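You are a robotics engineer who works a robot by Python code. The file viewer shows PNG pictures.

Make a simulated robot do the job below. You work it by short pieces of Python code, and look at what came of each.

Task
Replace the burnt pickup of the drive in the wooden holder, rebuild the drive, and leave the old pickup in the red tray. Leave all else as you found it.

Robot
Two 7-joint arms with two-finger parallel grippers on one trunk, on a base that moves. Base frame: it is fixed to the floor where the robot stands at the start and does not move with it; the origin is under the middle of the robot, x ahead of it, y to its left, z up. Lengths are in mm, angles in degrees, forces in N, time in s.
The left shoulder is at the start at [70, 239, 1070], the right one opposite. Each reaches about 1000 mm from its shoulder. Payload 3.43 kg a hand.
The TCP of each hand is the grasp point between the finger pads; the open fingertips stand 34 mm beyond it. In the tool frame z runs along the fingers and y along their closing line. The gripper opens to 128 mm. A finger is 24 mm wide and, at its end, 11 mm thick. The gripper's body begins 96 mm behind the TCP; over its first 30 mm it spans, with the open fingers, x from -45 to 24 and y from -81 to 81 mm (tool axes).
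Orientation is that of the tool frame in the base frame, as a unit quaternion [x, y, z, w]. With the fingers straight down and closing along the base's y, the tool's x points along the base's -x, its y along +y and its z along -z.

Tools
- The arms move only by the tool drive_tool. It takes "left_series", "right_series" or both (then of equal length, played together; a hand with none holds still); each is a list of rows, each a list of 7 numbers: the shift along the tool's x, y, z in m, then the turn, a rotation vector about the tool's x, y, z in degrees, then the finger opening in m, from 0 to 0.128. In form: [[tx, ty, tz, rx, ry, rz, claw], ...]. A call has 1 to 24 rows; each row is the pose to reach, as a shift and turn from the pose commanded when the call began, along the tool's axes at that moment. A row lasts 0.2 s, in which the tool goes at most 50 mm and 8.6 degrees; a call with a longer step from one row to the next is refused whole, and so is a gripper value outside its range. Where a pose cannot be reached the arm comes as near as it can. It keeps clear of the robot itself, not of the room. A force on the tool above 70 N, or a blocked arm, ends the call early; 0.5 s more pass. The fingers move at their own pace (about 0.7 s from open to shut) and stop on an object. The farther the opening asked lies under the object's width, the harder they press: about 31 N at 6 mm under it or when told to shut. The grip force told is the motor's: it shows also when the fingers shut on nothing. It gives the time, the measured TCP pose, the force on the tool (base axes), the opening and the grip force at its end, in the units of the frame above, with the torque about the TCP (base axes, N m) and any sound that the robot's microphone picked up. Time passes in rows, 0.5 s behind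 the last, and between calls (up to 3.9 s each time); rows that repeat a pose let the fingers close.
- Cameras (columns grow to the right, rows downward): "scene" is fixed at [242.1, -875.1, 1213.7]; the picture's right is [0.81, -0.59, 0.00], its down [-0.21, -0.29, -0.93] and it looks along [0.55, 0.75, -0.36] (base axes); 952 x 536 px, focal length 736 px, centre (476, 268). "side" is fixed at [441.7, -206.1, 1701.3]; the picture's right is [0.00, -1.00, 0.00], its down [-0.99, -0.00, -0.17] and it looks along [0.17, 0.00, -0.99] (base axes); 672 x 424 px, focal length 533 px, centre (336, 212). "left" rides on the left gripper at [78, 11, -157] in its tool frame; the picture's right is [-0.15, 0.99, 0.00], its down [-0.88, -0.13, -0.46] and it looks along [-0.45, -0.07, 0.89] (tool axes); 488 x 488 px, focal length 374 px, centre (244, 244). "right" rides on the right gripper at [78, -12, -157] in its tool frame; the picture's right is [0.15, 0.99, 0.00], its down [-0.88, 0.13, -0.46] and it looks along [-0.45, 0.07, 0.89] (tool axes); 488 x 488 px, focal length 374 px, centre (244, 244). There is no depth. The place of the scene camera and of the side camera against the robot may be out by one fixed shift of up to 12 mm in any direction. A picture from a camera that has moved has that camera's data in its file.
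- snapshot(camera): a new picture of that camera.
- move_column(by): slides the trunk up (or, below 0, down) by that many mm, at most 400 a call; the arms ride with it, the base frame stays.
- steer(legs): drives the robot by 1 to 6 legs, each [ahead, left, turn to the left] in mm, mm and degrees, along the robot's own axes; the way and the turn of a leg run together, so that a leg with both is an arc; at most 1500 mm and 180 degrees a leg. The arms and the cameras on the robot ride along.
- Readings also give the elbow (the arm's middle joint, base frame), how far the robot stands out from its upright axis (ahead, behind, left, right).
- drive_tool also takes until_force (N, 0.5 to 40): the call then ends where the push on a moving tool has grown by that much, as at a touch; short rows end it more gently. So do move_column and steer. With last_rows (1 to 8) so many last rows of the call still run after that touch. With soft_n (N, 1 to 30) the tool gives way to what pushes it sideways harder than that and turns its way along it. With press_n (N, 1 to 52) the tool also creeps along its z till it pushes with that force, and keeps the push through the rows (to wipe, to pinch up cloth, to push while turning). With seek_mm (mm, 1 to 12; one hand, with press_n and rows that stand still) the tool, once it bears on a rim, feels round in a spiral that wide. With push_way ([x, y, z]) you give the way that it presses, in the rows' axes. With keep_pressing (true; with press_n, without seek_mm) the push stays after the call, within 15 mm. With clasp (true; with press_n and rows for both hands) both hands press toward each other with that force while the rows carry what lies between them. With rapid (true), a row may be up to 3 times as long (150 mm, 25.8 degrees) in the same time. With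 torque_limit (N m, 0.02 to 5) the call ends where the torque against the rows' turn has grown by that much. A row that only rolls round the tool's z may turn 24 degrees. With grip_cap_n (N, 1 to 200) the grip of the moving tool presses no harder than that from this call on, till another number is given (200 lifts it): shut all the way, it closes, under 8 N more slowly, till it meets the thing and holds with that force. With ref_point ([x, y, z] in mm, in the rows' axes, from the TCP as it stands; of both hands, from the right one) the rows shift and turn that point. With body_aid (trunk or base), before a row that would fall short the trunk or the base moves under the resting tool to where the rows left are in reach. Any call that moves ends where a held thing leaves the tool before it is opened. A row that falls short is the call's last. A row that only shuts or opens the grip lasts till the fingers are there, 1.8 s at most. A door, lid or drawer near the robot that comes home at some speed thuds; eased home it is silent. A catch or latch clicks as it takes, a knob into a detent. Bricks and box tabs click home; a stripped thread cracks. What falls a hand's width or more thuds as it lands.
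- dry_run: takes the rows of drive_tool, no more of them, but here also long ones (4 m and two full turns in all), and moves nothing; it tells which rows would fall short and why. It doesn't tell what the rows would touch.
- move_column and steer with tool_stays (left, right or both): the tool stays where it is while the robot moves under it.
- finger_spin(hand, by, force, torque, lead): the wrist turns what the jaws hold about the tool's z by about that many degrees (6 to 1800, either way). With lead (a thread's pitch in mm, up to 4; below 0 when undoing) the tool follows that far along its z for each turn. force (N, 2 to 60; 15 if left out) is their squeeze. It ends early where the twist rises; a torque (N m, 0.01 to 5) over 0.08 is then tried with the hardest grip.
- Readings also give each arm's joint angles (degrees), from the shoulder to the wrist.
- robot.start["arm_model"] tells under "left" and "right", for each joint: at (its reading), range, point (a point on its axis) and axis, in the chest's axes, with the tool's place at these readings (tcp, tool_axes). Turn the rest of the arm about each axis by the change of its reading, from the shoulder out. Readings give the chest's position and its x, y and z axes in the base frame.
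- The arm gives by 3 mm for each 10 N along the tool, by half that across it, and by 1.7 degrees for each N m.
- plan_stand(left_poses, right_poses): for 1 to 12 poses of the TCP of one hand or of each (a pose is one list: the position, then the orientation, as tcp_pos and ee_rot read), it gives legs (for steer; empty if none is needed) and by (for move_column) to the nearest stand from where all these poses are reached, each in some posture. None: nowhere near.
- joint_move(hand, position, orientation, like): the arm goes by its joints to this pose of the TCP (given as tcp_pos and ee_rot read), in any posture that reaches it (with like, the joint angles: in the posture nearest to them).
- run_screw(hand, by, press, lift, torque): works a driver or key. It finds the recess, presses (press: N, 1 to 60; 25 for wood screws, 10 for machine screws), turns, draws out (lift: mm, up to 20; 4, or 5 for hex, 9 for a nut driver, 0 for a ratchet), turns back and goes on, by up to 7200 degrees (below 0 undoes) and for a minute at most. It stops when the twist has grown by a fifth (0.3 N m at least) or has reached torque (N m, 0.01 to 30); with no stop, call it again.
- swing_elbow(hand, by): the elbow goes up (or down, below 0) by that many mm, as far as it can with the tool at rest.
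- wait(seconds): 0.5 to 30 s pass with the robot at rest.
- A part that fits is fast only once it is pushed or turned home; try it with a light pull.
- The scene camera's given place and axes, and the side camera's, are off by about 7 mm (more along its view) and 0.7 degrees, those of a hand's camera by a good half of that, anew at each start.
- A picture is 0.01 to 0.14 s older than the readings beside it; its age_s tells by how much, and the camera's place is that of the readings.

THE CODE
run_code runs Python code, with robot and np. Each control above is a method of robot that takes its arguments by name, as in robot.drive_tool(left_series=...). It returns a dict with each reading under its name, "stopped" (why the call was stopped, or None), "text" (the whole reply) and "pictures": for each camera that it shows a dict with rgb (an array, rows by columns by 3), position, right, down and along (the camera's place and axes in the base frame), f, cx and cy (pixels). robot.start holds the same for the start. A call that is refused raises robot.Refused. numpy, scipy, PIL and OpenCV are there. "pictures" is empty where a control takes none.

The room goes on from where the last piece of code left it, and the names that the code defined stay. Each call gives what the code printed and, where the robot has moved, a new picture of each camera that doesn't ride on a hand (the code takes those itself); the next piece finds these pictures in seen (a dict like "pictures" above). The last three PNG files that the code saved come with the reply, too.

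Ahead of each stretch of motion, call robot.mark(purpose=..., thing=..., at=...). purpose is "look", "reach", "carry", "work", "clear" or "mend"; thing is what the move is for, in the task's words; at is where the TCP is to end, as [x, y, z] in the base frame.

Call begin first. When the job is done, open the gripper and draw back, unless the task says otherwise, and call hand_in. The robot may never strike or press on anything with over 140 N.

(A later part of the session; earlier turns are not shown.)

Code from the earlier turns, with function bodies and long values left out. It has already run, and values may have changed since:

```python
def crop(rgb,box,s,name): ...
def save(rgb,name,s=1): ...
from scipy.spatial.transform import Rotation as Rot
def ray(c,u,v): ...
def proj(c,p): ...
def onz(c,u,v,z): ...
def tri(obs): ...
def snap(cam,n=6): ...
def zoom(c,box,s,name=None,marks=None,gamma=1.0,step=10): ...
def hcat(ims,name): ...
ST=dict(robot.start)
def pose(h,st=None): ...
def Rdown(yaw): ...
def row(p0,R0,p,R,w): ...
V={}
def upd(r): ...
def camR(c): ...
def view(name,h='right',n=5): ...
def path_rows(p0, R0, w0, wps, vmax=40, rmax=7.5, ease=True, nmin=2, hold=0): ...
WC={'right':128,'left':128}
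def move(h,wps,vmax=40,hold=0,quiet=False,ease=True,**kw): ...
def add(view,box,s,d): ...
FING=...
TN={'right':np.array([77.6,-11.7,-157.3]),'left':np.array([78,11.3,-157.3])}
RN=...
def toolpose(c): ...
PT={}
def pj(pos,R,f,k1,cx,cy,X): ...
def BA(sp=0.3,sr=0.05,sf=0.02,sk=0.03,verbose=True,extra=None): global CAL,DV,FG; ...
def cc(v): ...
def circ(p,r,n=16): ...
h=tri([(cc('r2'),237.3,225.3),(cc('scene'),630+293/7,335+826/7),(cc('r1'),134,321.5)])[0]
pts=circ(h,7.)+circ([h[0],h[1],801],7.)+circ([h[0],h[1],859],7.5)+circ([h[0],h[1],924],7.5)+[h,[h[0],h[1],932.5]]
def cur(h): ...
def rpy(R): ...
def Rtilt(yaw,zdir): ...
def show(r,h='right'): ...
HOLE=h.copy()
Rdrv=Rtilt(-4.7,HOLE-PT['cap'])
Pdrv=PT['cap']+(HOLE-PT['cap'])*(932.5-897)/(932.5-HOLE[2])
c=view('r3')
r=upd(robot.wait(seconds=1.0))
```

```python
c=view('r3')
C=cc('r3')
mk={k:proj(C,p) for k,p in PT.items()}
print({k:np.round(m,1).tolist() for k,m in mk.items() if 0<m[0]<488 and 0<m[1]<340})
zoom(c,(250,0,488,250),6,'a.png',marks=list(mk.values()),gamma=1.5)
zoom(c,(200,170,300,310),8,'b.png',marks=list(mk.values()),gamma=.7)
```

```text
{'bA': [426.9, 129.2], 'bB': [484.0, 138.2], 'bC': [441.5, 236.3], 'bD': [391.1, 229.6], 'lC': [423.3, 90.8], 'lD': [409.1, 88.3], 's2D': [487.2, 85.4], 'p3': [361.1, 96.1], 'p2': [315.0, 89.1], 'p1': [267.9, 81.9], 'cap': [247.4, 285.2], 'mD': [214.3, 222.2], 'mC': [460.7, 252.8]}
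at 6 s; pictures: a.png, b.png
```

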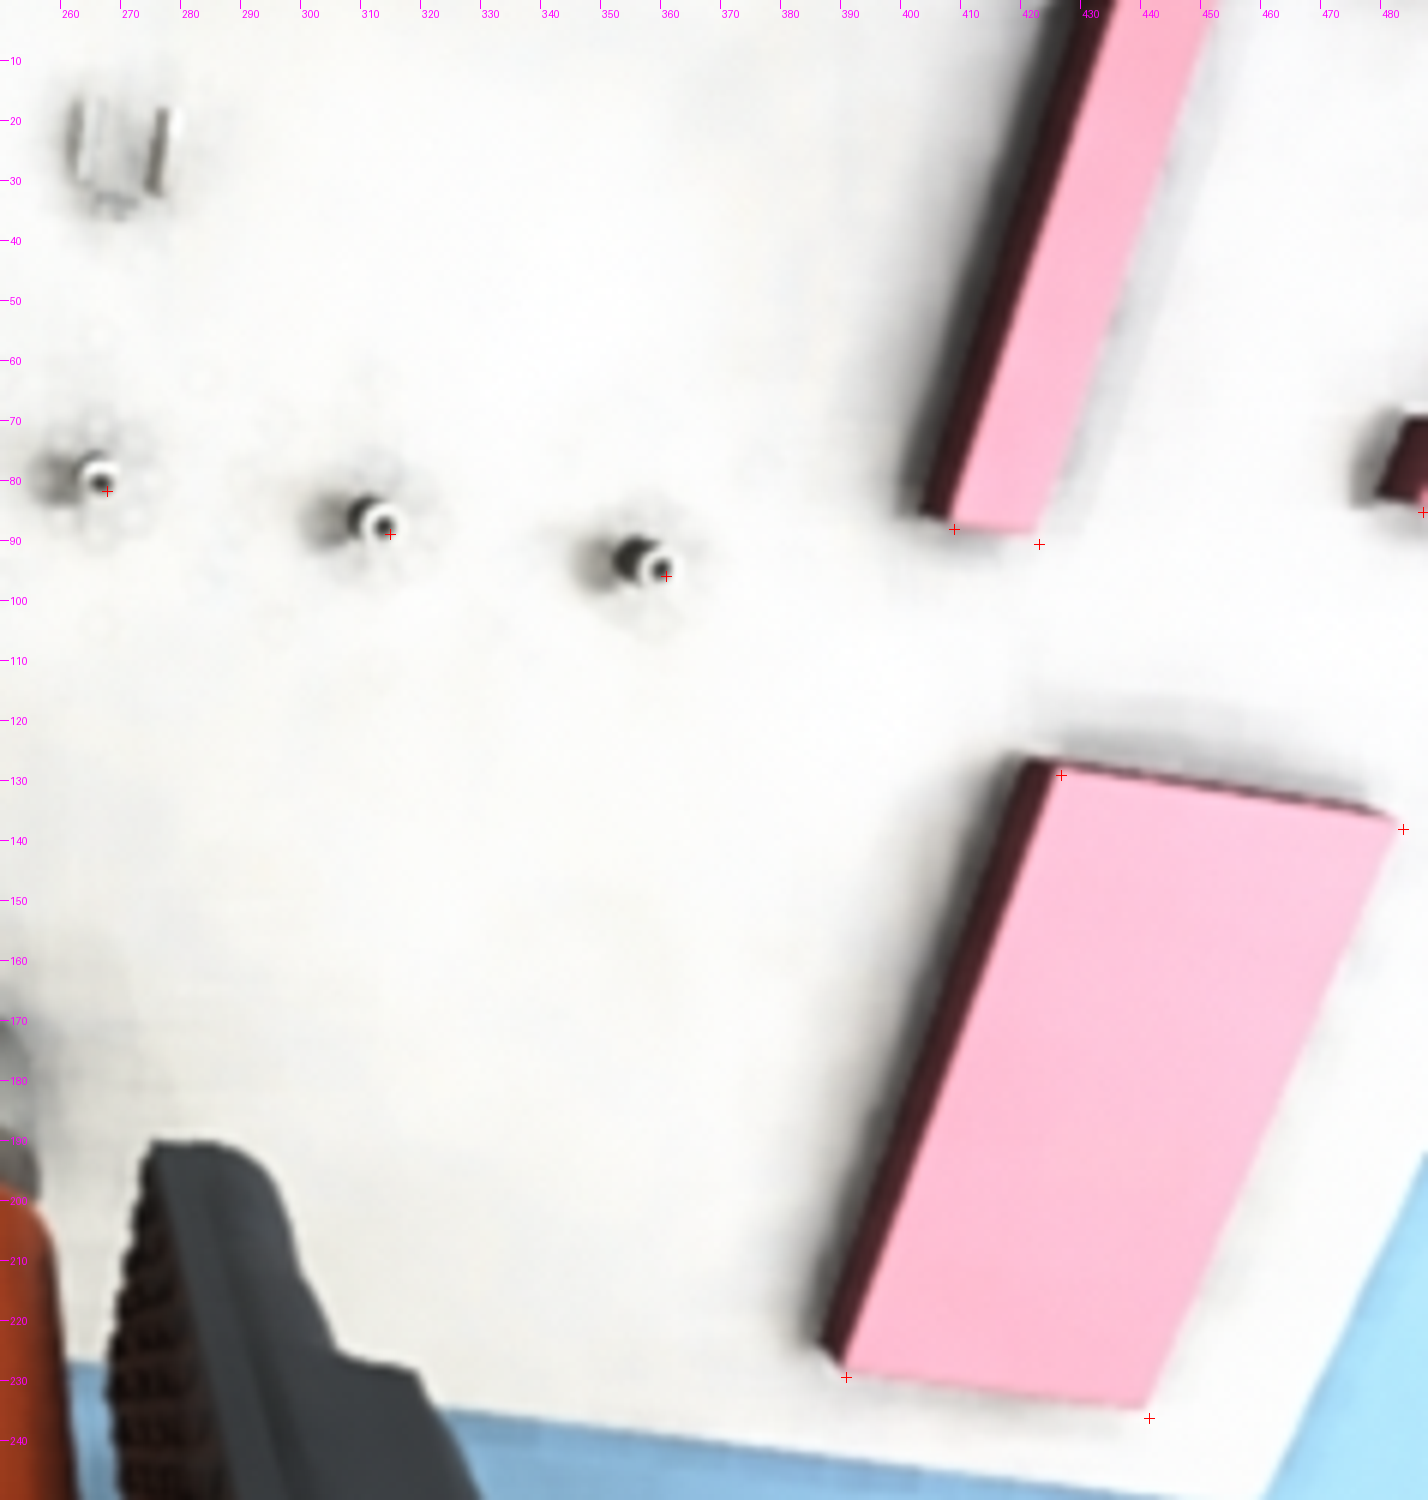

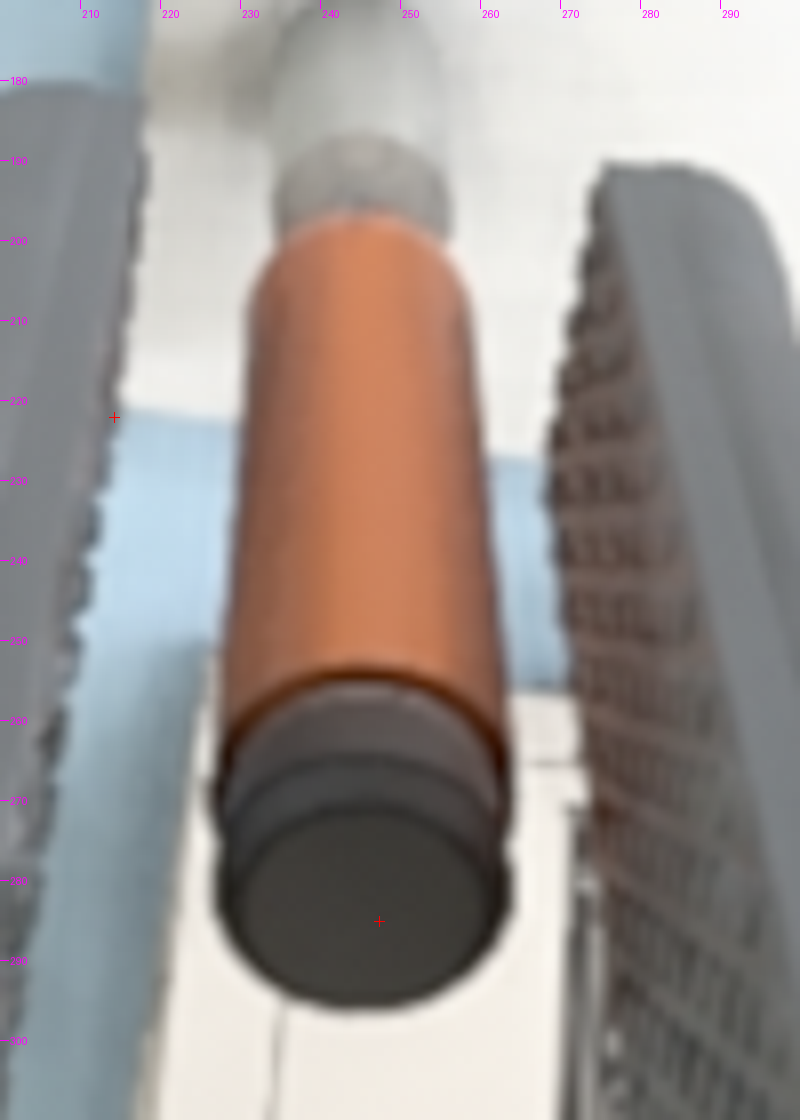

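```python
add('r3',(250,0),6,dict(p1=(101,482),p2=(385,526),p3=(661,569),lD=(949,521),lC=(1035,534),bA=(1056,766),bB=(1399,821),bC=(1145,1411),bD=(843,1367)))
add('r3',(200,170),8,dict(cap=(362,906)))
FING+= [('r3',1,1,275.3,189.9)]
def tool_true(v):
    c=V[v];p,R=np.array(c['position']),camR(c)
    if v in DV: p=p+DV[v][:3];R=Rot.from_rotvec(DV[v][3:],degrees=True)*R
    R=R*RN[c['hand']].inv(); return p-R.apply(TN[c['hand']]),R
for sp,sr in((0.7,0.1),(0.7,0.02),(0.1,0.15)):
    s=BA(sp=sp,sr=sr,sf=0.005,sk=0.002)
    for k in('r0','r1','r2','r3'): p,R=tool_true(k); print(k,p,rpy(R),V[k]['p'],rpy(V[k]['R']))
    print(PT['cap'],PT['mA'],PT['mC'])
```

```text
cost 37.42965431469722 {'r0': 0.18, 'r1': 0.14, 'r2': 0.15, 'r3': 0.07, 'scene': 0.2, 'side': 0.21, 'fing': 0.21, 'prior': 0.18}
right [ 0.32  4.28  6.75  0.49 -0.09  0.36] [0.0021, 0.0003] +- [0.73 0.76 1.31 0.21 0.19 0.09] [0.0045, 0.0018]
left [ 0. -0.  0. -0.  0.  0.] [0.0, -0.0] +- [3.  3.  5.  0.4 0.4 0.4] [0.005, 0.002]
scene [-5.4  -1.    6.92 -0.82 -0.43  0.51] [0.0004, -0.0001] +- [2.1  3.03 3.58 0.27 0.17 0.19] [0.0045, 0.002]
side [ 4.1  -0.97  5.17  0.22 -0.4   0.4 ] [0.0032, -0.0004] +- [4.86 4.25 4.86 0.27 0.32 0.14] [0.0049, 0.002]
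finger [11.6   0.91 33.99]
r0 [-0.23  0.1  -0.49 -0.01  0.01  0.06]
r1 [ 0.06  0.14  0.13  0.02 -0.01 -0.04]
r2 [-0.16 -0.61  0.1  -0.01  0.07  0.01]
r3 [ 0.33  0.32  0.26 -0.01 -0.04 -0.01]
r0 [ 391.27 -447.92  991.98] [0.06 0.04 0.02] [ 390.9 -446.9  991.8] [ 0.11  0.   -0.11]
r1 [ 531.69 -470.4   936.63] [-0.12 -0.01 -1.69] [ 531.  -471.8  936.3] [-0.23  0.11 -1.72]
r2 [ 634.02 -546.18  926.02] [ 0.3   0.18 -4.72] [ 633.4 -545.9  926.2] [ 0.34  0.01 -4.59]
r3 [ 663.84 -549.39  896.1 ] [ 0.65 -1.23 -4.91] [ 663.  -549.6  897.6] [ 0.51 -1.13 -4.93]
[ 666.06 -549.13  932.54] [ 470.72 -548.76  801.77] [ 717.1  -381.73  801.58]
cost 38.748304355572714 {'r0': 0.19, 'r1': 0.15, 'r2': 0.16, 'r3': 0.08, 'scene': 0.2, 'side': 0.21, 'fing': 0.21, 'prior': 0.18}
right [ 0.31  4.32  6.77  0.5  -0.08  0.35] [0.0021, 0.0003] +- [0.7  0.7  1.3  0.19 0.18 0.09] [0.0045, 0.0018]
left [-0.  0.  0.  0. -0. -0.] [-0.0, 0.0] +- [3.  3.  5.  0.4 0.4 0.4] [0.005, 0.002]
scene [-5.19 -0.99  7.18 -0.81 -0.44  0.51] [0.0003, -0.0001] +- [2.04 2.84 3.49 0.25 0.16 0.18] [0.0045, 0.002]
side [ 4.52 -0.74  5.49  0.23 -0.41  0.38] [0.0033, -0.0004] +- [4.74 4.1  4.77 0.26 0.31 0.13] [0.0049, 0.002]
finger [11.6   0.91 33.99]
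r0 [-0.25  0.17 -0.48 -0.    0.    0.  ]
r1 [ 0.2   0.11  0.2   0.   -0.   -0.01]
r2 [-0.45 -0.64  0.06 -0.    0.01  0.  ]
r3 [ 0.51  0.3   0.24  0.   -0.   -0.  ]
r0 [ 391.29 -447.9   992.  ] [ 0.06  0.02 -0.03] [ 390.9 -446.9  991.8] [ 0.11  0.   -0.11]
r1 [ 531.81 -470.44  936.68] [-0.15 -0.01 -1.66] [ 531.  -471.8  936.3] [-0.23  0.11 -1.72]
r2 [ 633.91 -546.2   926.07] [ 0.31  0.12 -4.73] [ 633.4 -545.9  926.2] [ 0.34  0.01 -4.59]
r3 [ 663.91 -549.37  896.02] [ 0.65 -1.19 -4.9 ] [ 663.  -549.6  897.6] [ 0.51 -1.13 -4.93]
[ 666.03 -549.14  932.62] [ 470.86 -548.98  801.4 ] [ 717.05 -381.79  801.77]
cost 40.325945651072004 {'r0': 0.18, 'r1': 0.14, 'r2': 0.17, 'r3': 0.12, 'scene': 0.21, 'side': 0.21, 'fing': 0.2, 'prior': 0.19}
right [ 0.56  4.69  6.73  0.61 -0.15  0.35] [0.0025, 0.0003] +- [0.66 0.71 1.3  0.2  0.17 0.09] [0.0045, 0.0018]
left [ 0.  0.  0. -0. -0. -0.] [0.0, -0.0] +- [3.  3.  5.  0.4 0.4 0.4] [0.005, 0.002]
scene [-5.35 -2.14  7.32 -0.94 -0.42  0.58] [0.0002, -0.0001] +- [1.95 3.06 3.43 0.27 0.16 0.18] [0.0045, 0.002]
side [ 2.71 -2.64  5.76  0.1  -0.3   0.42] [0.0032, -0.0004] +- [4.79 4.23 4.72 0.27 0.31 0.14] [0.0049, 0.002]
finger [11.59  0.91 34.  ]
r0 [-0.    0.   -0.01  0.02  0.06  0.08]
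r1 [ 0.    0.    0.    0.06 -0.01 -0.04]
r2 [-0.01 -0.06  0.01 -0.11  0.13 -0.03]
r3 [ 0.02  0.05 -0.    0.02 -0.08  0.02]
r0 [ 391.37 -447.91  992.4 ] [0.08 0.08 0.04] [ 390.9 -446.9  991.8] [ 0.11  0.   -0.11]
r1 [ 531.63 -470.44  936.5 ] [-0.09 -0.01 -1.69] [ 531.  -471.8  936.3] [-0.23  0.11 -1.72]
r2 [ 633.99 -545.98  925.84] [ 0.19  0.23 -4.76] [ 633.4 -545.9  926.2] [ 0.34  0.01 -4.59]
r3 [ 663.63 -549.55  895.9 ] [ 0.67 -1.27 -4.88] [ 663.  -549.6  897.6] [ 0.51 -1.13 -4.93]
[ 666.14 -549.09  932.13] [ 470.42 -548.8   801.95] [ 716.86 -382.02  800.87]
at 6 s; pictures: none, as the robot has not moved
```

```python
s=BA(sp=0.5,sr=0.07,sf=0.005,sk=0.002,verbose=False)
def rel(h,steps,R0=None,**kw):
    # steps: list of (base shift, width[, base rotvec deg]) from the commanded pose
    R0=R0 or cur(h)[1]
    rows=[]
    for st in steps:
        rv=st[2] if len(st)>2 else [0,0,0]
        rows.append(list(R0.inv().apply(np.array(st[0],float))/1000)+list(R0.inv().apply(np.array(rv,float)))+[st[1]/1000])
    r=upd(robot.drive_tool(**{h+'_series':rows},**kw)); WC[h]=steps[-1][1]; show(r,h); return r
d=[2.8,0.8,0.8]
r=rel('right',[(d,22),(d,18),(d,0),(d,0)])
c=view('r4'); zoom(c,(180,150,320,320),7,'a.png',gamma=.7)
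GD=cur('right')
```

```text
t 7.3 pos [ 666.88 -548.14  896.13] rpy [ 0.67 -1.   -4.8 ] F [0.1, -0.6, 1.2] T [-0.02, 0.05, 0.02] w 15.1 gf 31.2 stopped None
    ["right joints allow a turn about the tool's z of: [340.0, 0.0]"]
at 7 s; pictures: scene, side, a.png
```

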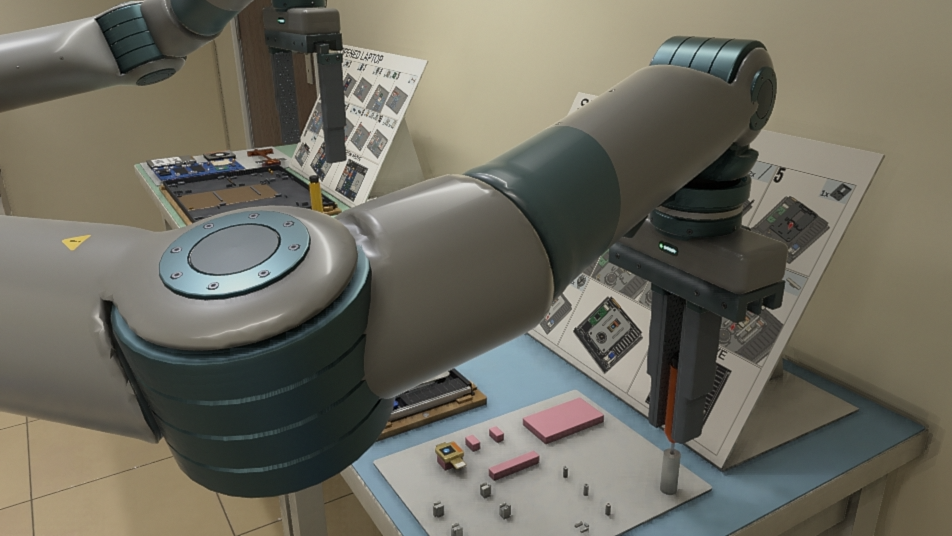

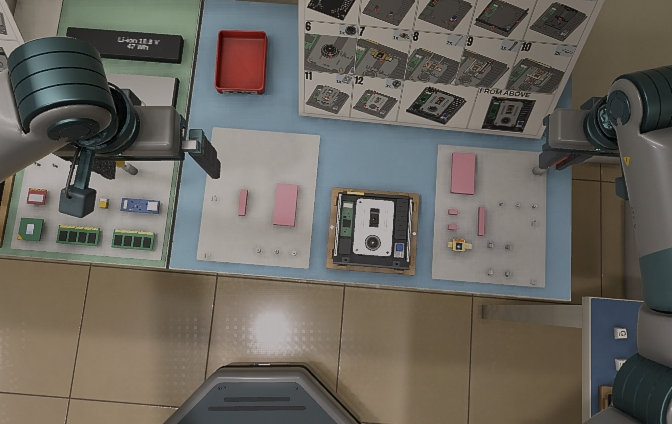

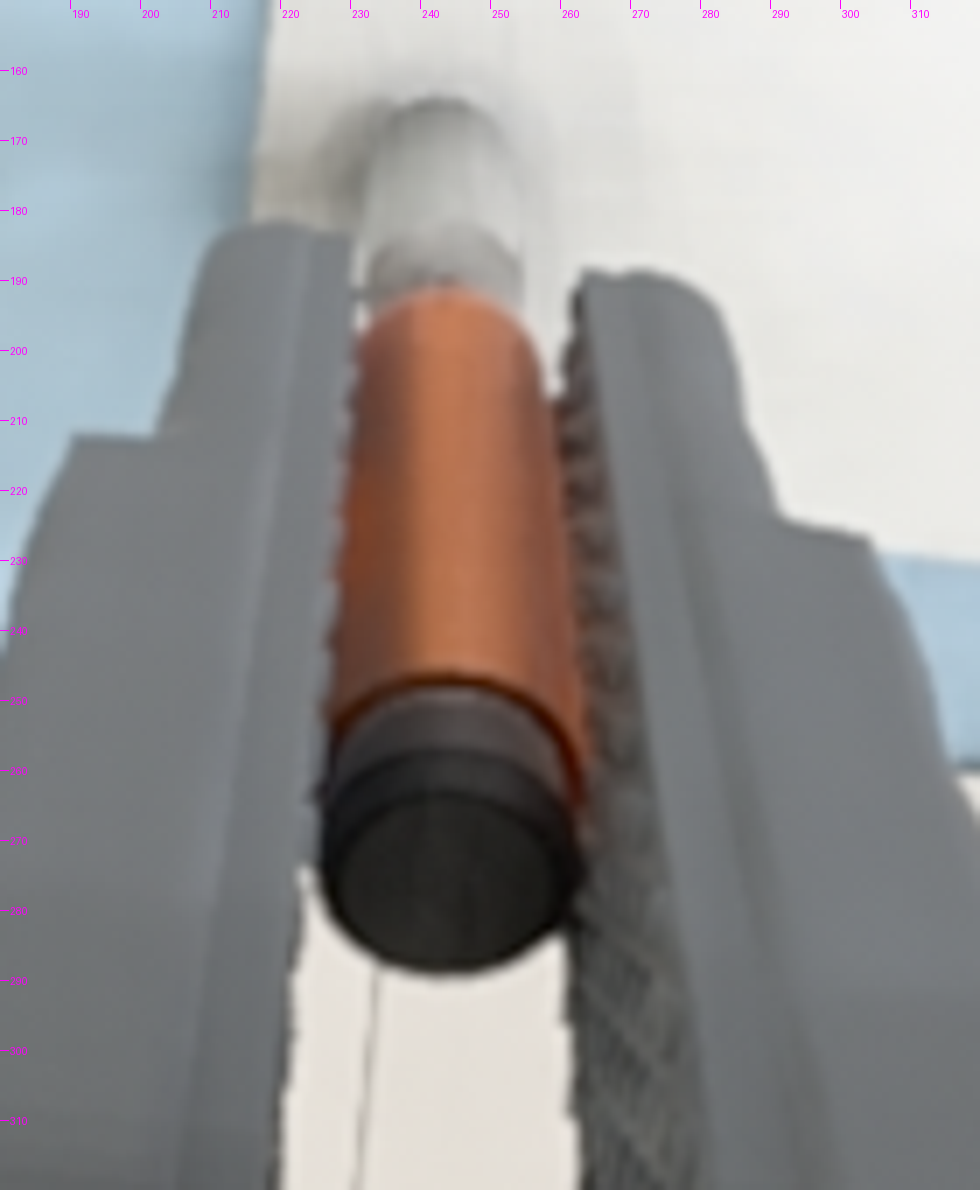

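```python
robot.mark(purpose='carry',thing='screwdriver to the cover screws',at=[529,-288,925])
p,R=cur('right')
up=p+R.apply([0,0,-50])
r=move('right',[(up,R,0,18),(up+[-12,12,12],R,0,25),((585,-355,955),Rdown(-25),0)],hold=1)
c=view('r5'); save(c['rgb'],'a.png',2.5)
```

```text
t 10.0 pos [ 582.17 -354.66  953.31] rpy [  0.08   0.01 -24.68] F [0.3, 0.2, 0.2] T [-0.01, 0.0, -0.01] w 15.1 gf 30.8 stopped None
    ["right joints allow a turn about the tool's z of: [280.0, -60.0]"]
at 10 s; pictures: scene, side, a.png
```

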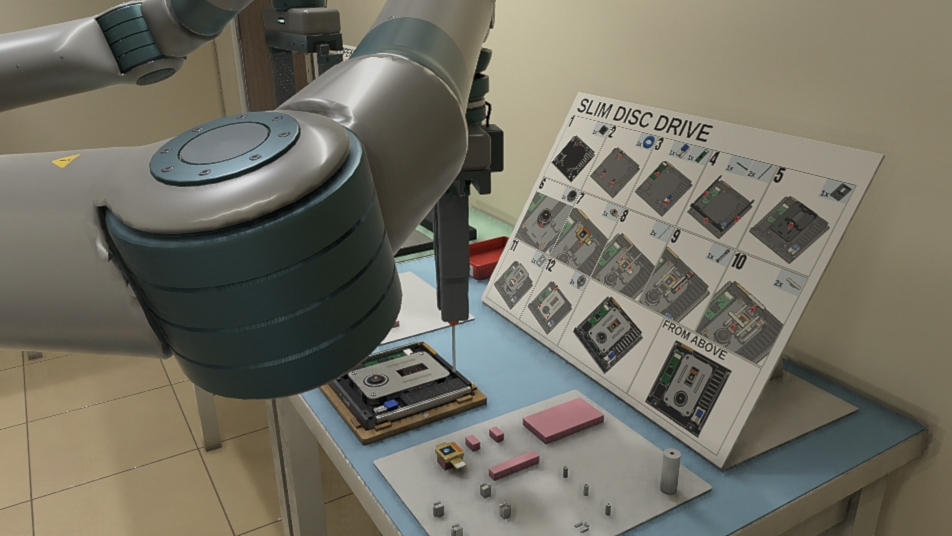

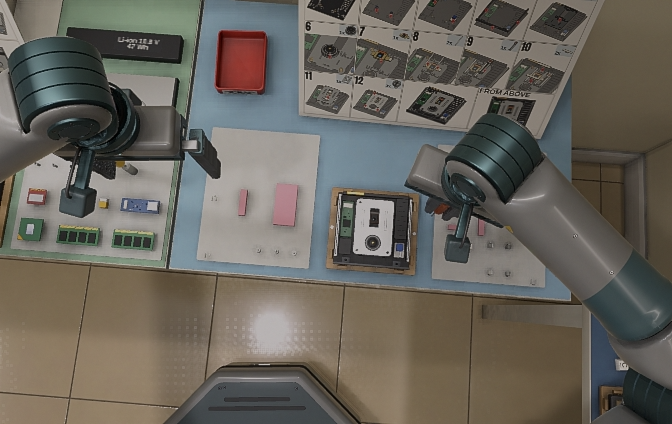

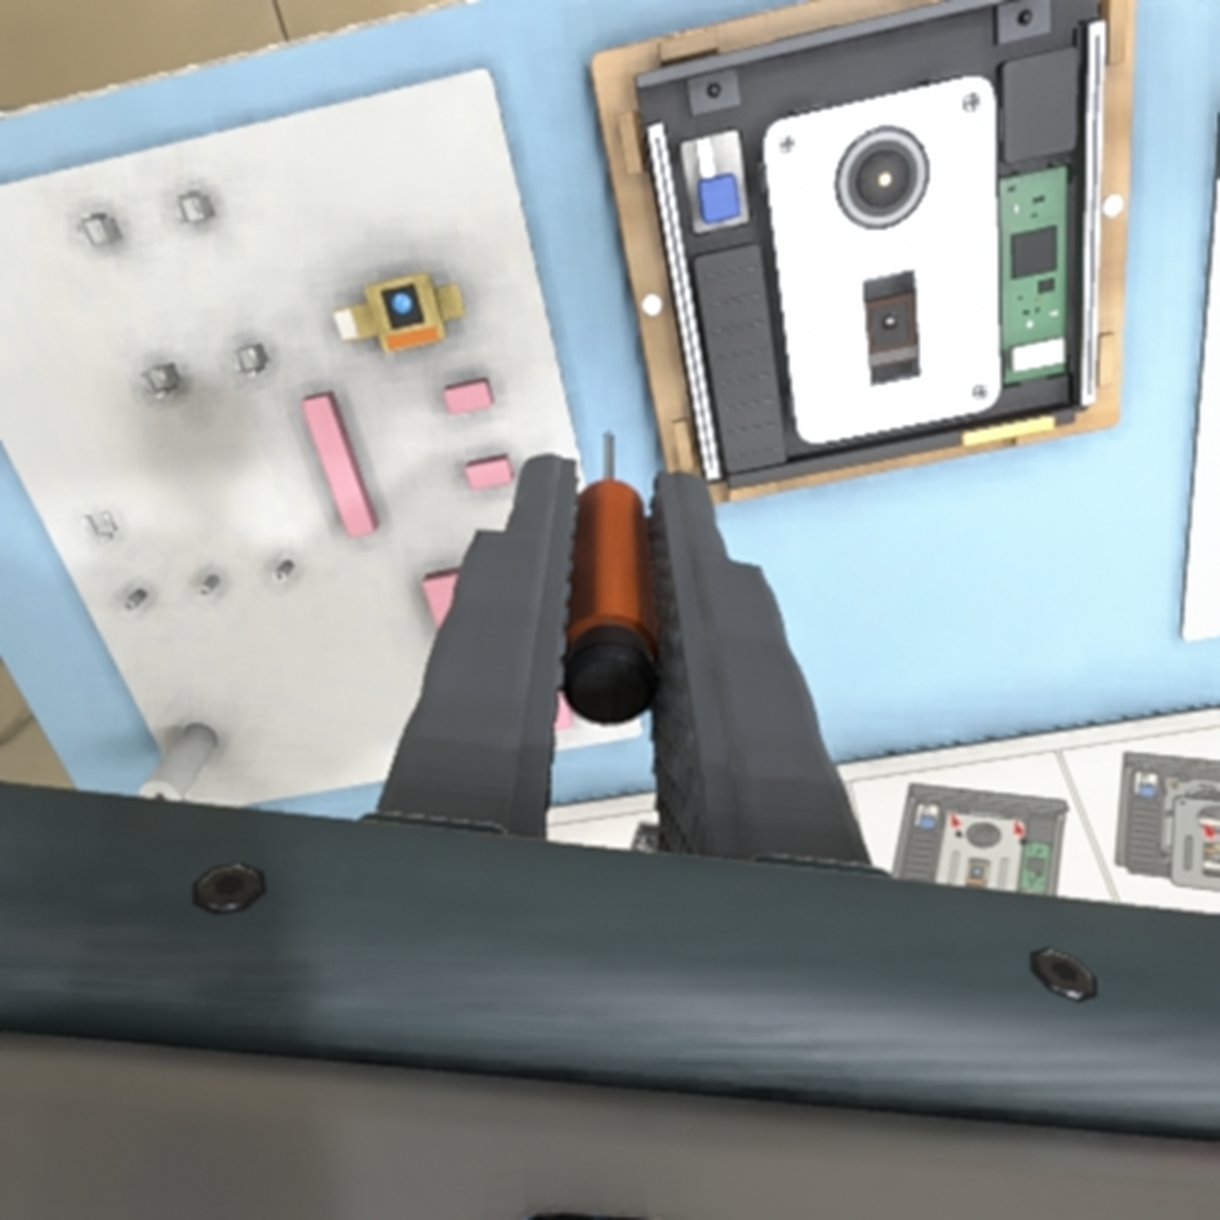

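```python
def marks(v):
    C=cc(v); return [proj(C,p) for p in PT.values()]
V['sc5']=snap('scene',4)
zoom(V['r5'],(230,0,460,205),6,'a.png',gamma=1.3)
zoom(V['r5'],(30,20,260,250),6,'b.png',gamma=1.6)
hcat([zoom(V['sc5'],(435,310,475,385),14),zoom(V['r5'],(225,165,265,205),14),zoom(V['sc5'],(655,440,690,470),14)],'c.png')
```

```text
at 10 s; pictures: a.png, b.png, c.png
```

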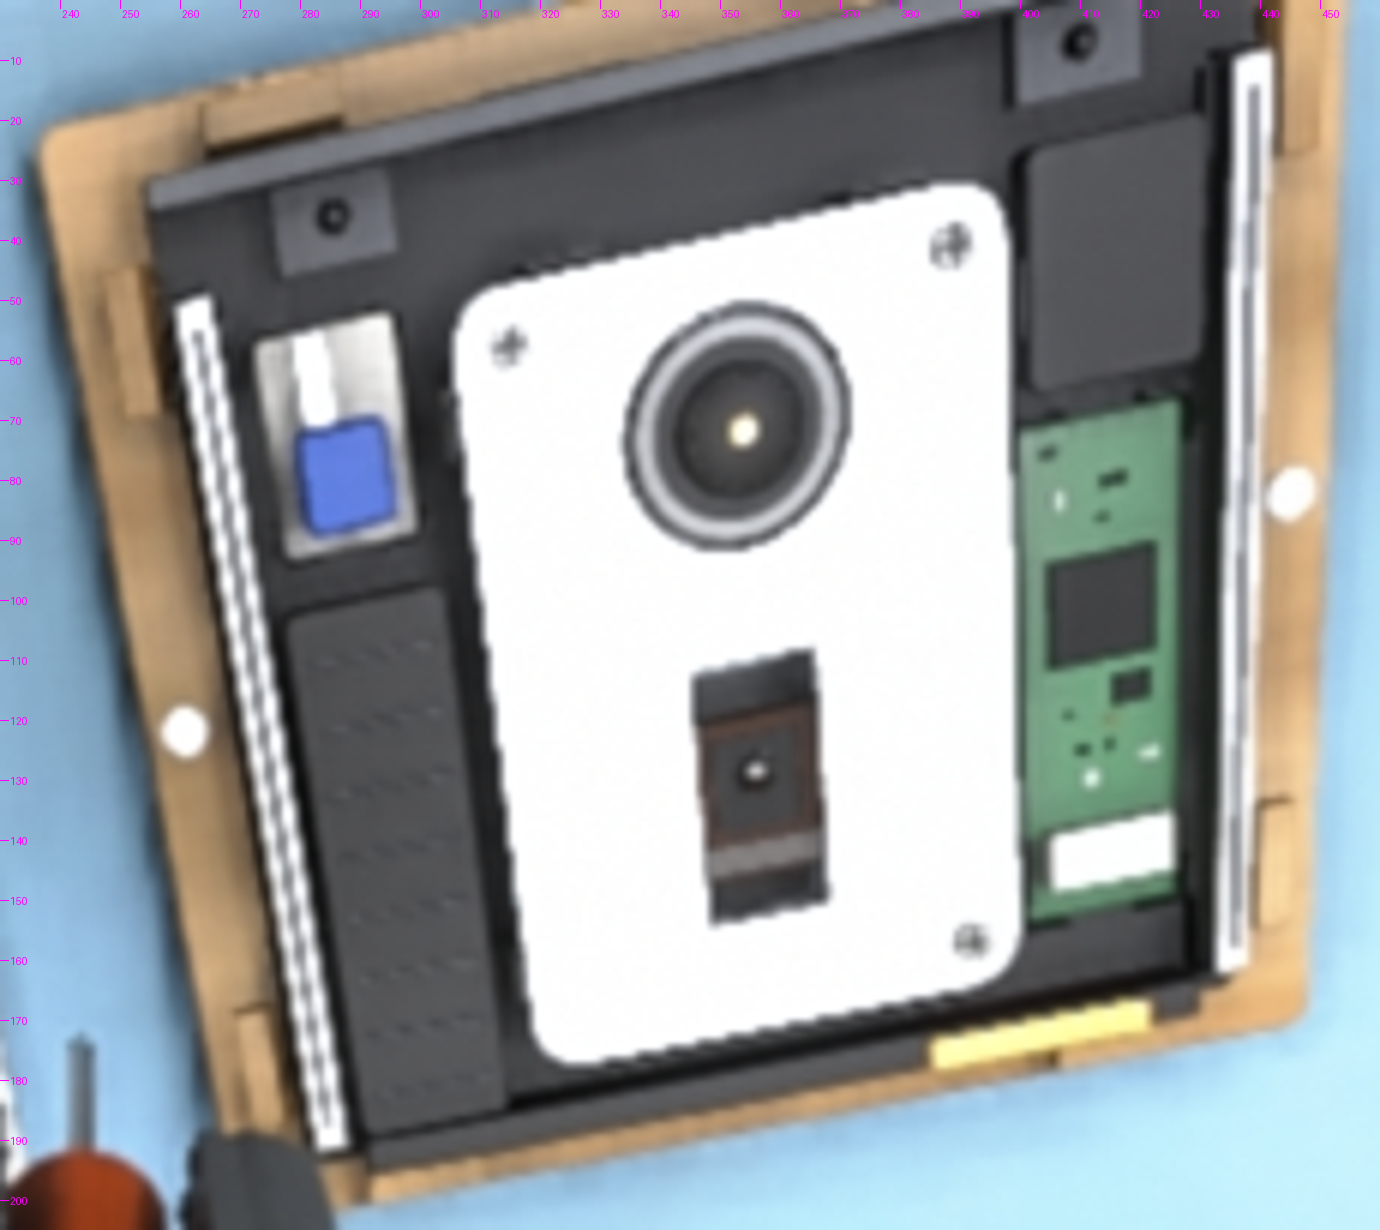

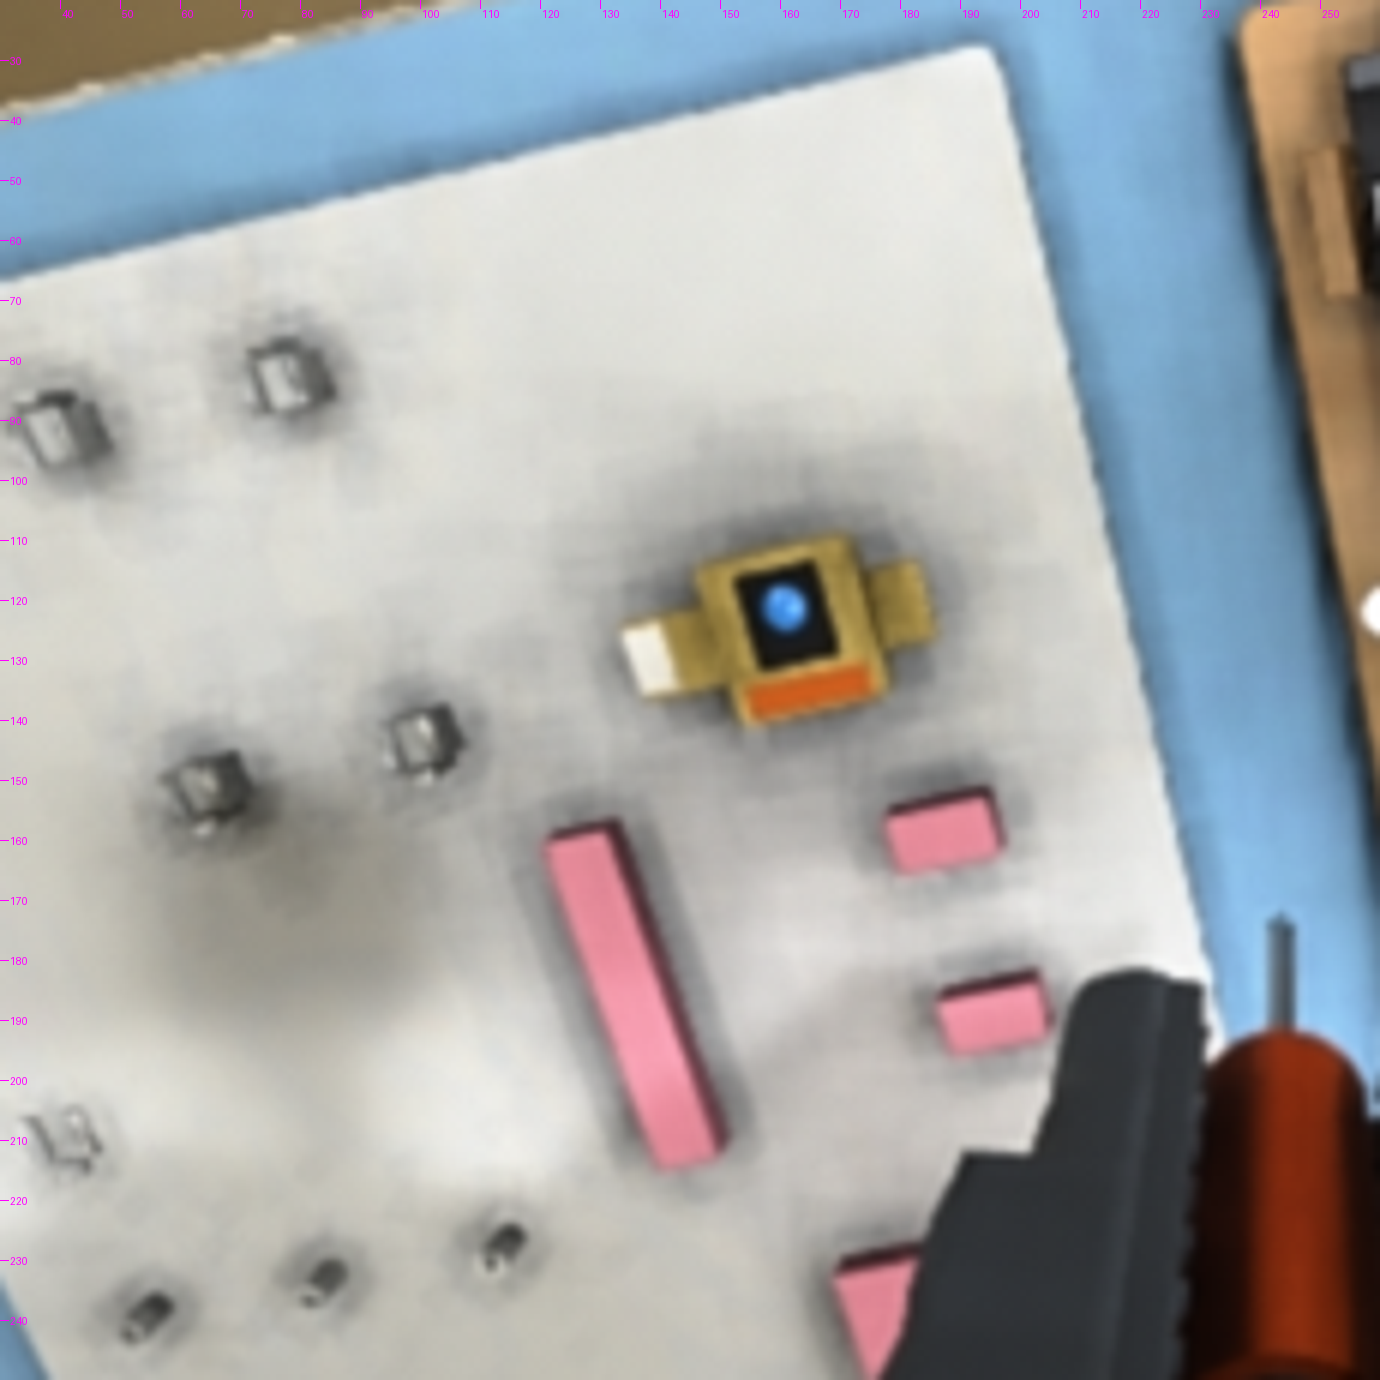

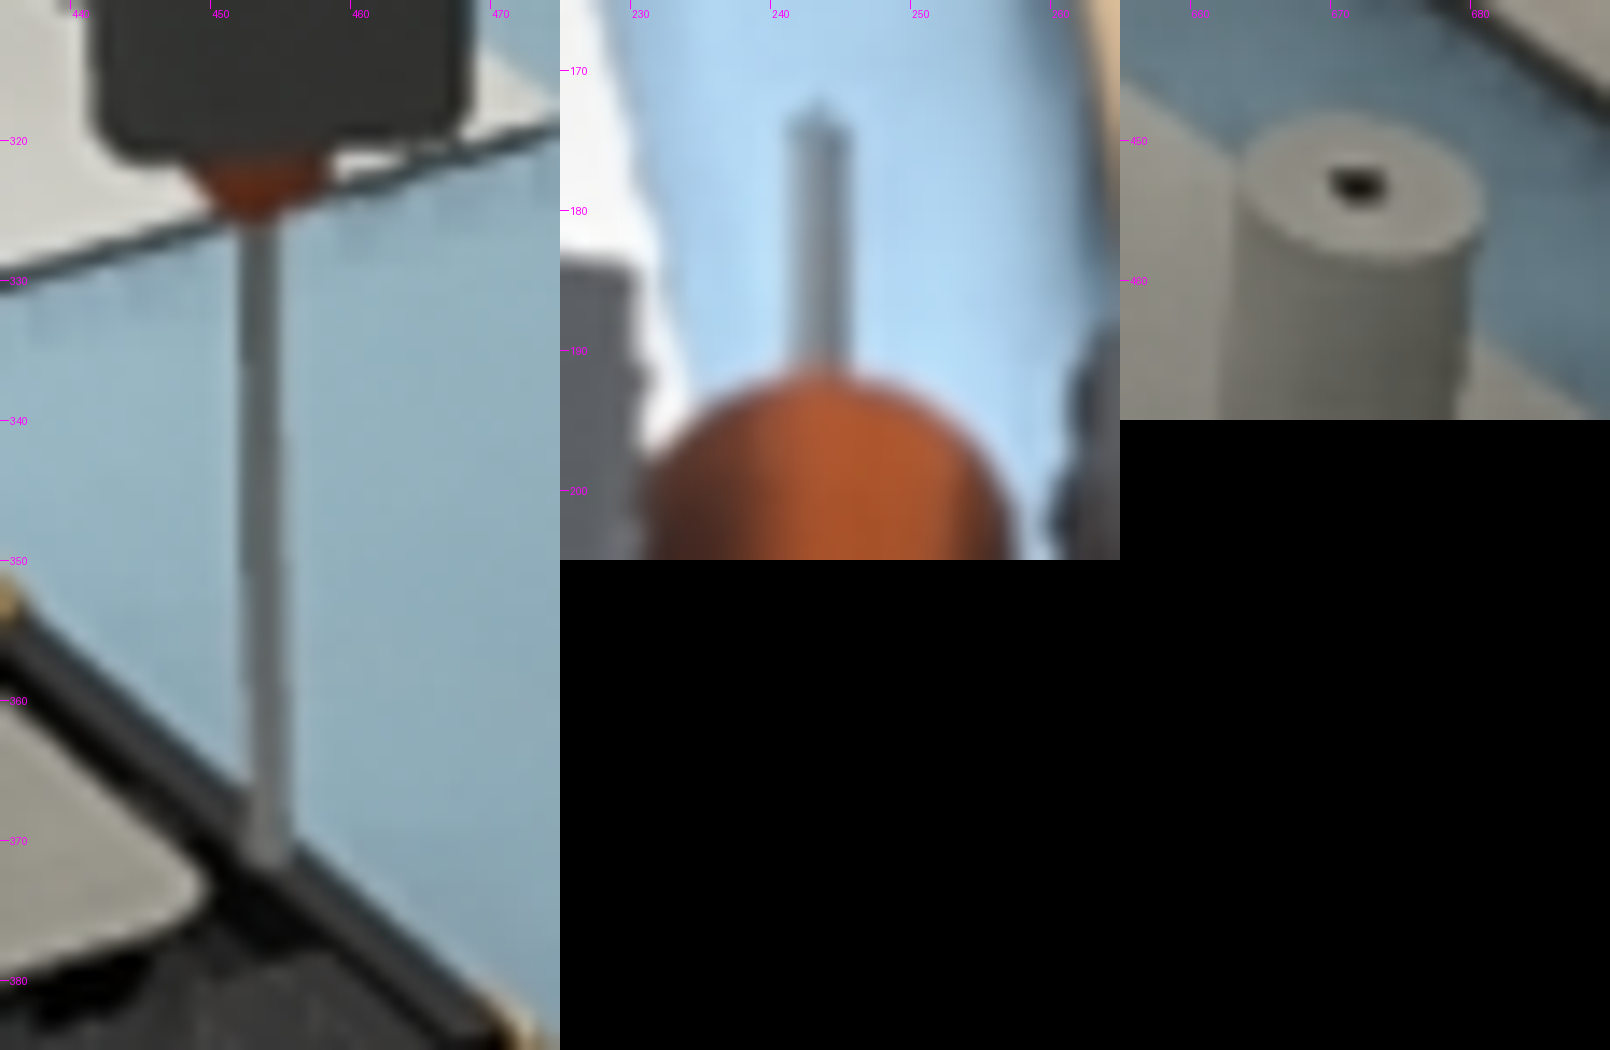

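```python
add('r5',(230,0),6,dict(sFR=(509,346),sFL=(951,245),sBL=(971,941),spin=(744,430),boltR=(185,732),boltL=(1290,493),holeR=(333,217),holeL=(1080,42),
   wA=(692,674),wB=(814,647),wC=(829,901),wD=(711,927),olens=(757,771)))
add('r5',(30,20),6,dict(mB=(992,41),lens=(785,608),lA=(543,843),lB=(607,829),lC=(721,1158),lD=(660,1172),s1A=(884,817),s1B=(987,798),s1C=(1004,856),s1D=(901,876),
   s2A=(935,1001),s2B=(1037,982),s2C=(1052,1038),s2D=(952,1057),bA=(833,1274)))
add('side',(320,175),10,dict(sFL=(369,748),boltL=(119,521),holeL=(256,848)))
add('scene',(345,335),9,dict(wB=(458,318),wC=(697,250),wD=(752,302),wA=(515,378)))
add('r1',(300,100),6,dict(olens=(1076,928),wA=(1084,836)))
add('scene',(655-80,440),14,dict(hole=(1358,187)))
add('r2',(0,0),1,dict(hole=(237.3,225.3)));add('r1',(0,0),1,dict(hole=(134,321.5)))
FING+= [('r4',1,1,180+582/7,150+268/7),('r4',-1,1,180+354/7,150+233/7)]
s=BA(sp=0.5,sr=0.07,sf=0.005,sk=0.002)
for k in PT: print(k,PT[k],end='; ')
tip,e=tri([(cc('r5'),243.5,172.3),(cc('scene'),454,372.5)])
p,R=tool_true('r5'); print('\ntip',tip,e,R.inv().apply(tip-p))
C=cc('r5')
for L in (88,90,92,94,96): print(L,proj(C,p+R.apply([0,0,L])),proj(cc('scene'),p+R.apply([0,0,L])))
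print(proj(C,p+R.apply([0,0,-36])),proj(cc('scene'),p+R.apply([0,0,48])))
```

```text
cost 47.97802272724108 {'r0': 0.2, 'r1': 0.14, 'r2': 0.16, 'r3': 0.08, 'r5': 0.12, 'scene': 0.21, 'side': 0.2, 'fing': 0.22, 'prior': 0.18}
right [ 0.43  4.45  6.69  0.53 -0.11  0.33] [0.0014, 0.0005] +- [0.53 0.63 1.07 0.18 0.14 0.08] [0.0041, 0.0017]
left [ 0. -0. -0.  0.  0.  0.] [-0.0, -0.0] +- [3.  3.  5.  0.4 0.4 0.4] [0.005, 0.002]
scene [-5.42 -1.3   6.31 -0.84 -0.43  0.55] [0.0004, -0.0001] +- [1.78 2.5  3.25 0.22 0.14 0.16] [0.0044, 0.002]
side [ 3.77 -1.68  4.96  0.16 -0.39  0.38] [0.0031, -0.0004] +- [4.52 3.99 4.48 0.26 0.3  0.11] [0.0048, 0.002]
finger [11.63  0.98 34.  ]
r0 [-0.29  0.19 -0.37  0.01  0.04  0.05]
r1 [-0.03  0.22  0.18  0.03  0.   -0.02]
r2 [-0.19 -0.47 -0.05 -0.01  0.05  0.  ]
r3 [ 0.39  0.34  0.1   0.   -0.04 -0.01]
r4 [-0.  0. -0. -0.  0.  0.]
r5 [ 0.14 -0.33  0.14 -0.04 -0.03  0.  ]
bA [ 627.44 -436.79  808.55]; bB [ 631.06 -398.86  808.33]; bC [ 700.85 -404.77  808.38]; bD [ 696.93 -442.63  808.85]; lA [ 556.97 -450.37  808.68]; lB [ 557.73 -441.4   808.44]; lC [ 605.58 -445.5   809.08]; lD [ 604.79 -454.36  809.14]; s1A [ 566.7  -405.52  809.07]; s1B [ 568.04 -391.52  809.13]; s1C [ 576.   -391.95  808.93]; s1D [ 574.65 -406.05  809.19]; s2A [ 592.5  -407.82  809.13]; s2B [ 593.94 -393.67  808.74]; s2C [ 601.99 -394.24  808.59]; s2D [ 600.59 -408.31  808.96]; lens [ 537.54 -406.08  816.15]; p3 [ 610.5 -482.6  811.2]; p2 [ 608.1  -510.52  811.54]; p1 [ 605.74 -538.5   811.44]; cap [ 666.28 -548.99  932.29]; mA [ 470.52 -548.81  801.67]; mB [ 486.04 -361.93  800.9 ]; boltR [ 560.7  -334.62  806.93]; sFR [ 528.38 -287.84  818.93]; holeR [ 509.99 -303.46  812.38]; spin [ 544.48 -263.94  821.58]; mD [ 701.74 -568.34  800.38]; mC [ 717.14 -381.5   801.3 ];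 sBL [ 612.48 -244.59  818.91]; sFL [ 532.63 -237.68  818.37]; boltL [ 572.55 -196.38  805.46]; holeL [ 517.07 -219.    811.05]; wA [ 570.25 -273.29  817.31]; wB [ 571.22 -258.75  818.23]; wC [ 602.7  -261.28  817.77]; wD [ 601.44 -276.31  818.02]; olens [ 584.76 -266.94  814.9 ]; hole [ 668.08 -547.92  838.63]; 
tip [ 581.44 -354.91  856.53] [array([-0. ,  0.1]), array([-0.,  0.])] [ 1.   -0.32 96.97]
88 [243.76 177.63] [454.72 363.99]
90 [243.76 176.76] [454.76 365.84]
92 [243.75 175.91] [454.81 367.68]
94 [243.75 175.07] [454.86 369.52]
96 [243.75 174.24] [454.91 371.35]
[244.   275.31] [453.73 326.25]
at 10 s; pictures: none, as the robot has not moved
```

```python
CMD={'right':(np.array([585.1,-355.6,955.1]),Rdown(-25))}
def go(wps,h='right',vmax=40,hold=0,quiet=False,ease=True,**kw):
    p0,R0=CMD[h]
    rows=path_rows(p0,R0,WC[h],wps,vmax=vmax,hold=hold,ease=ease)
    assert len(rows)<=24,len(rows)
    r=upd(robot.drive_tool(**{h+'_series':rows},**kw)); WC[h]=wps[-1][2]
    CMD[h]=(np.array(wps[-1][0],float),wps[-1][1])
    if not quiet:
        show(r,h); p,R=cur(h); print('   err',p-CMD[h][0],(R*CMD[h][1].inv()).as_rotvec(degrees=True))
    return r
LT=95.
robot.mark(purpose='reach',thing='front right cover screw',at=[528,-288,921])
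t=PT['sFR']
r=go([([t[0]+3,t[1]-4,932],Rdown(-110),0),([t[0],t[1],921],Rdown(-115),0,5)],hold=1)
c=view('r6'); save(c['rgb'],'a.png',2.5)
zoom(c,(200,130,290,210),12,'b.png',marks=marks('r6'),gamma=1.3)
```

```text
t 13.5 pos [ 524.24 -288.78  920.81] rpy [  -0.02   -0.23 -114.59] F [-0.1, -0.2, 0.7] T [0.02, 0.04, -0.02] w 15.1 gf 30.3 stopped None
    ["right joints allow a turn about the tool's z of: [170.0, -170.0]"]
   err [-4.14 -0.94 -0.19] [-0.2   0.11  0.41]
at 13 s; pictures: scene, side, a.png, b.png
```

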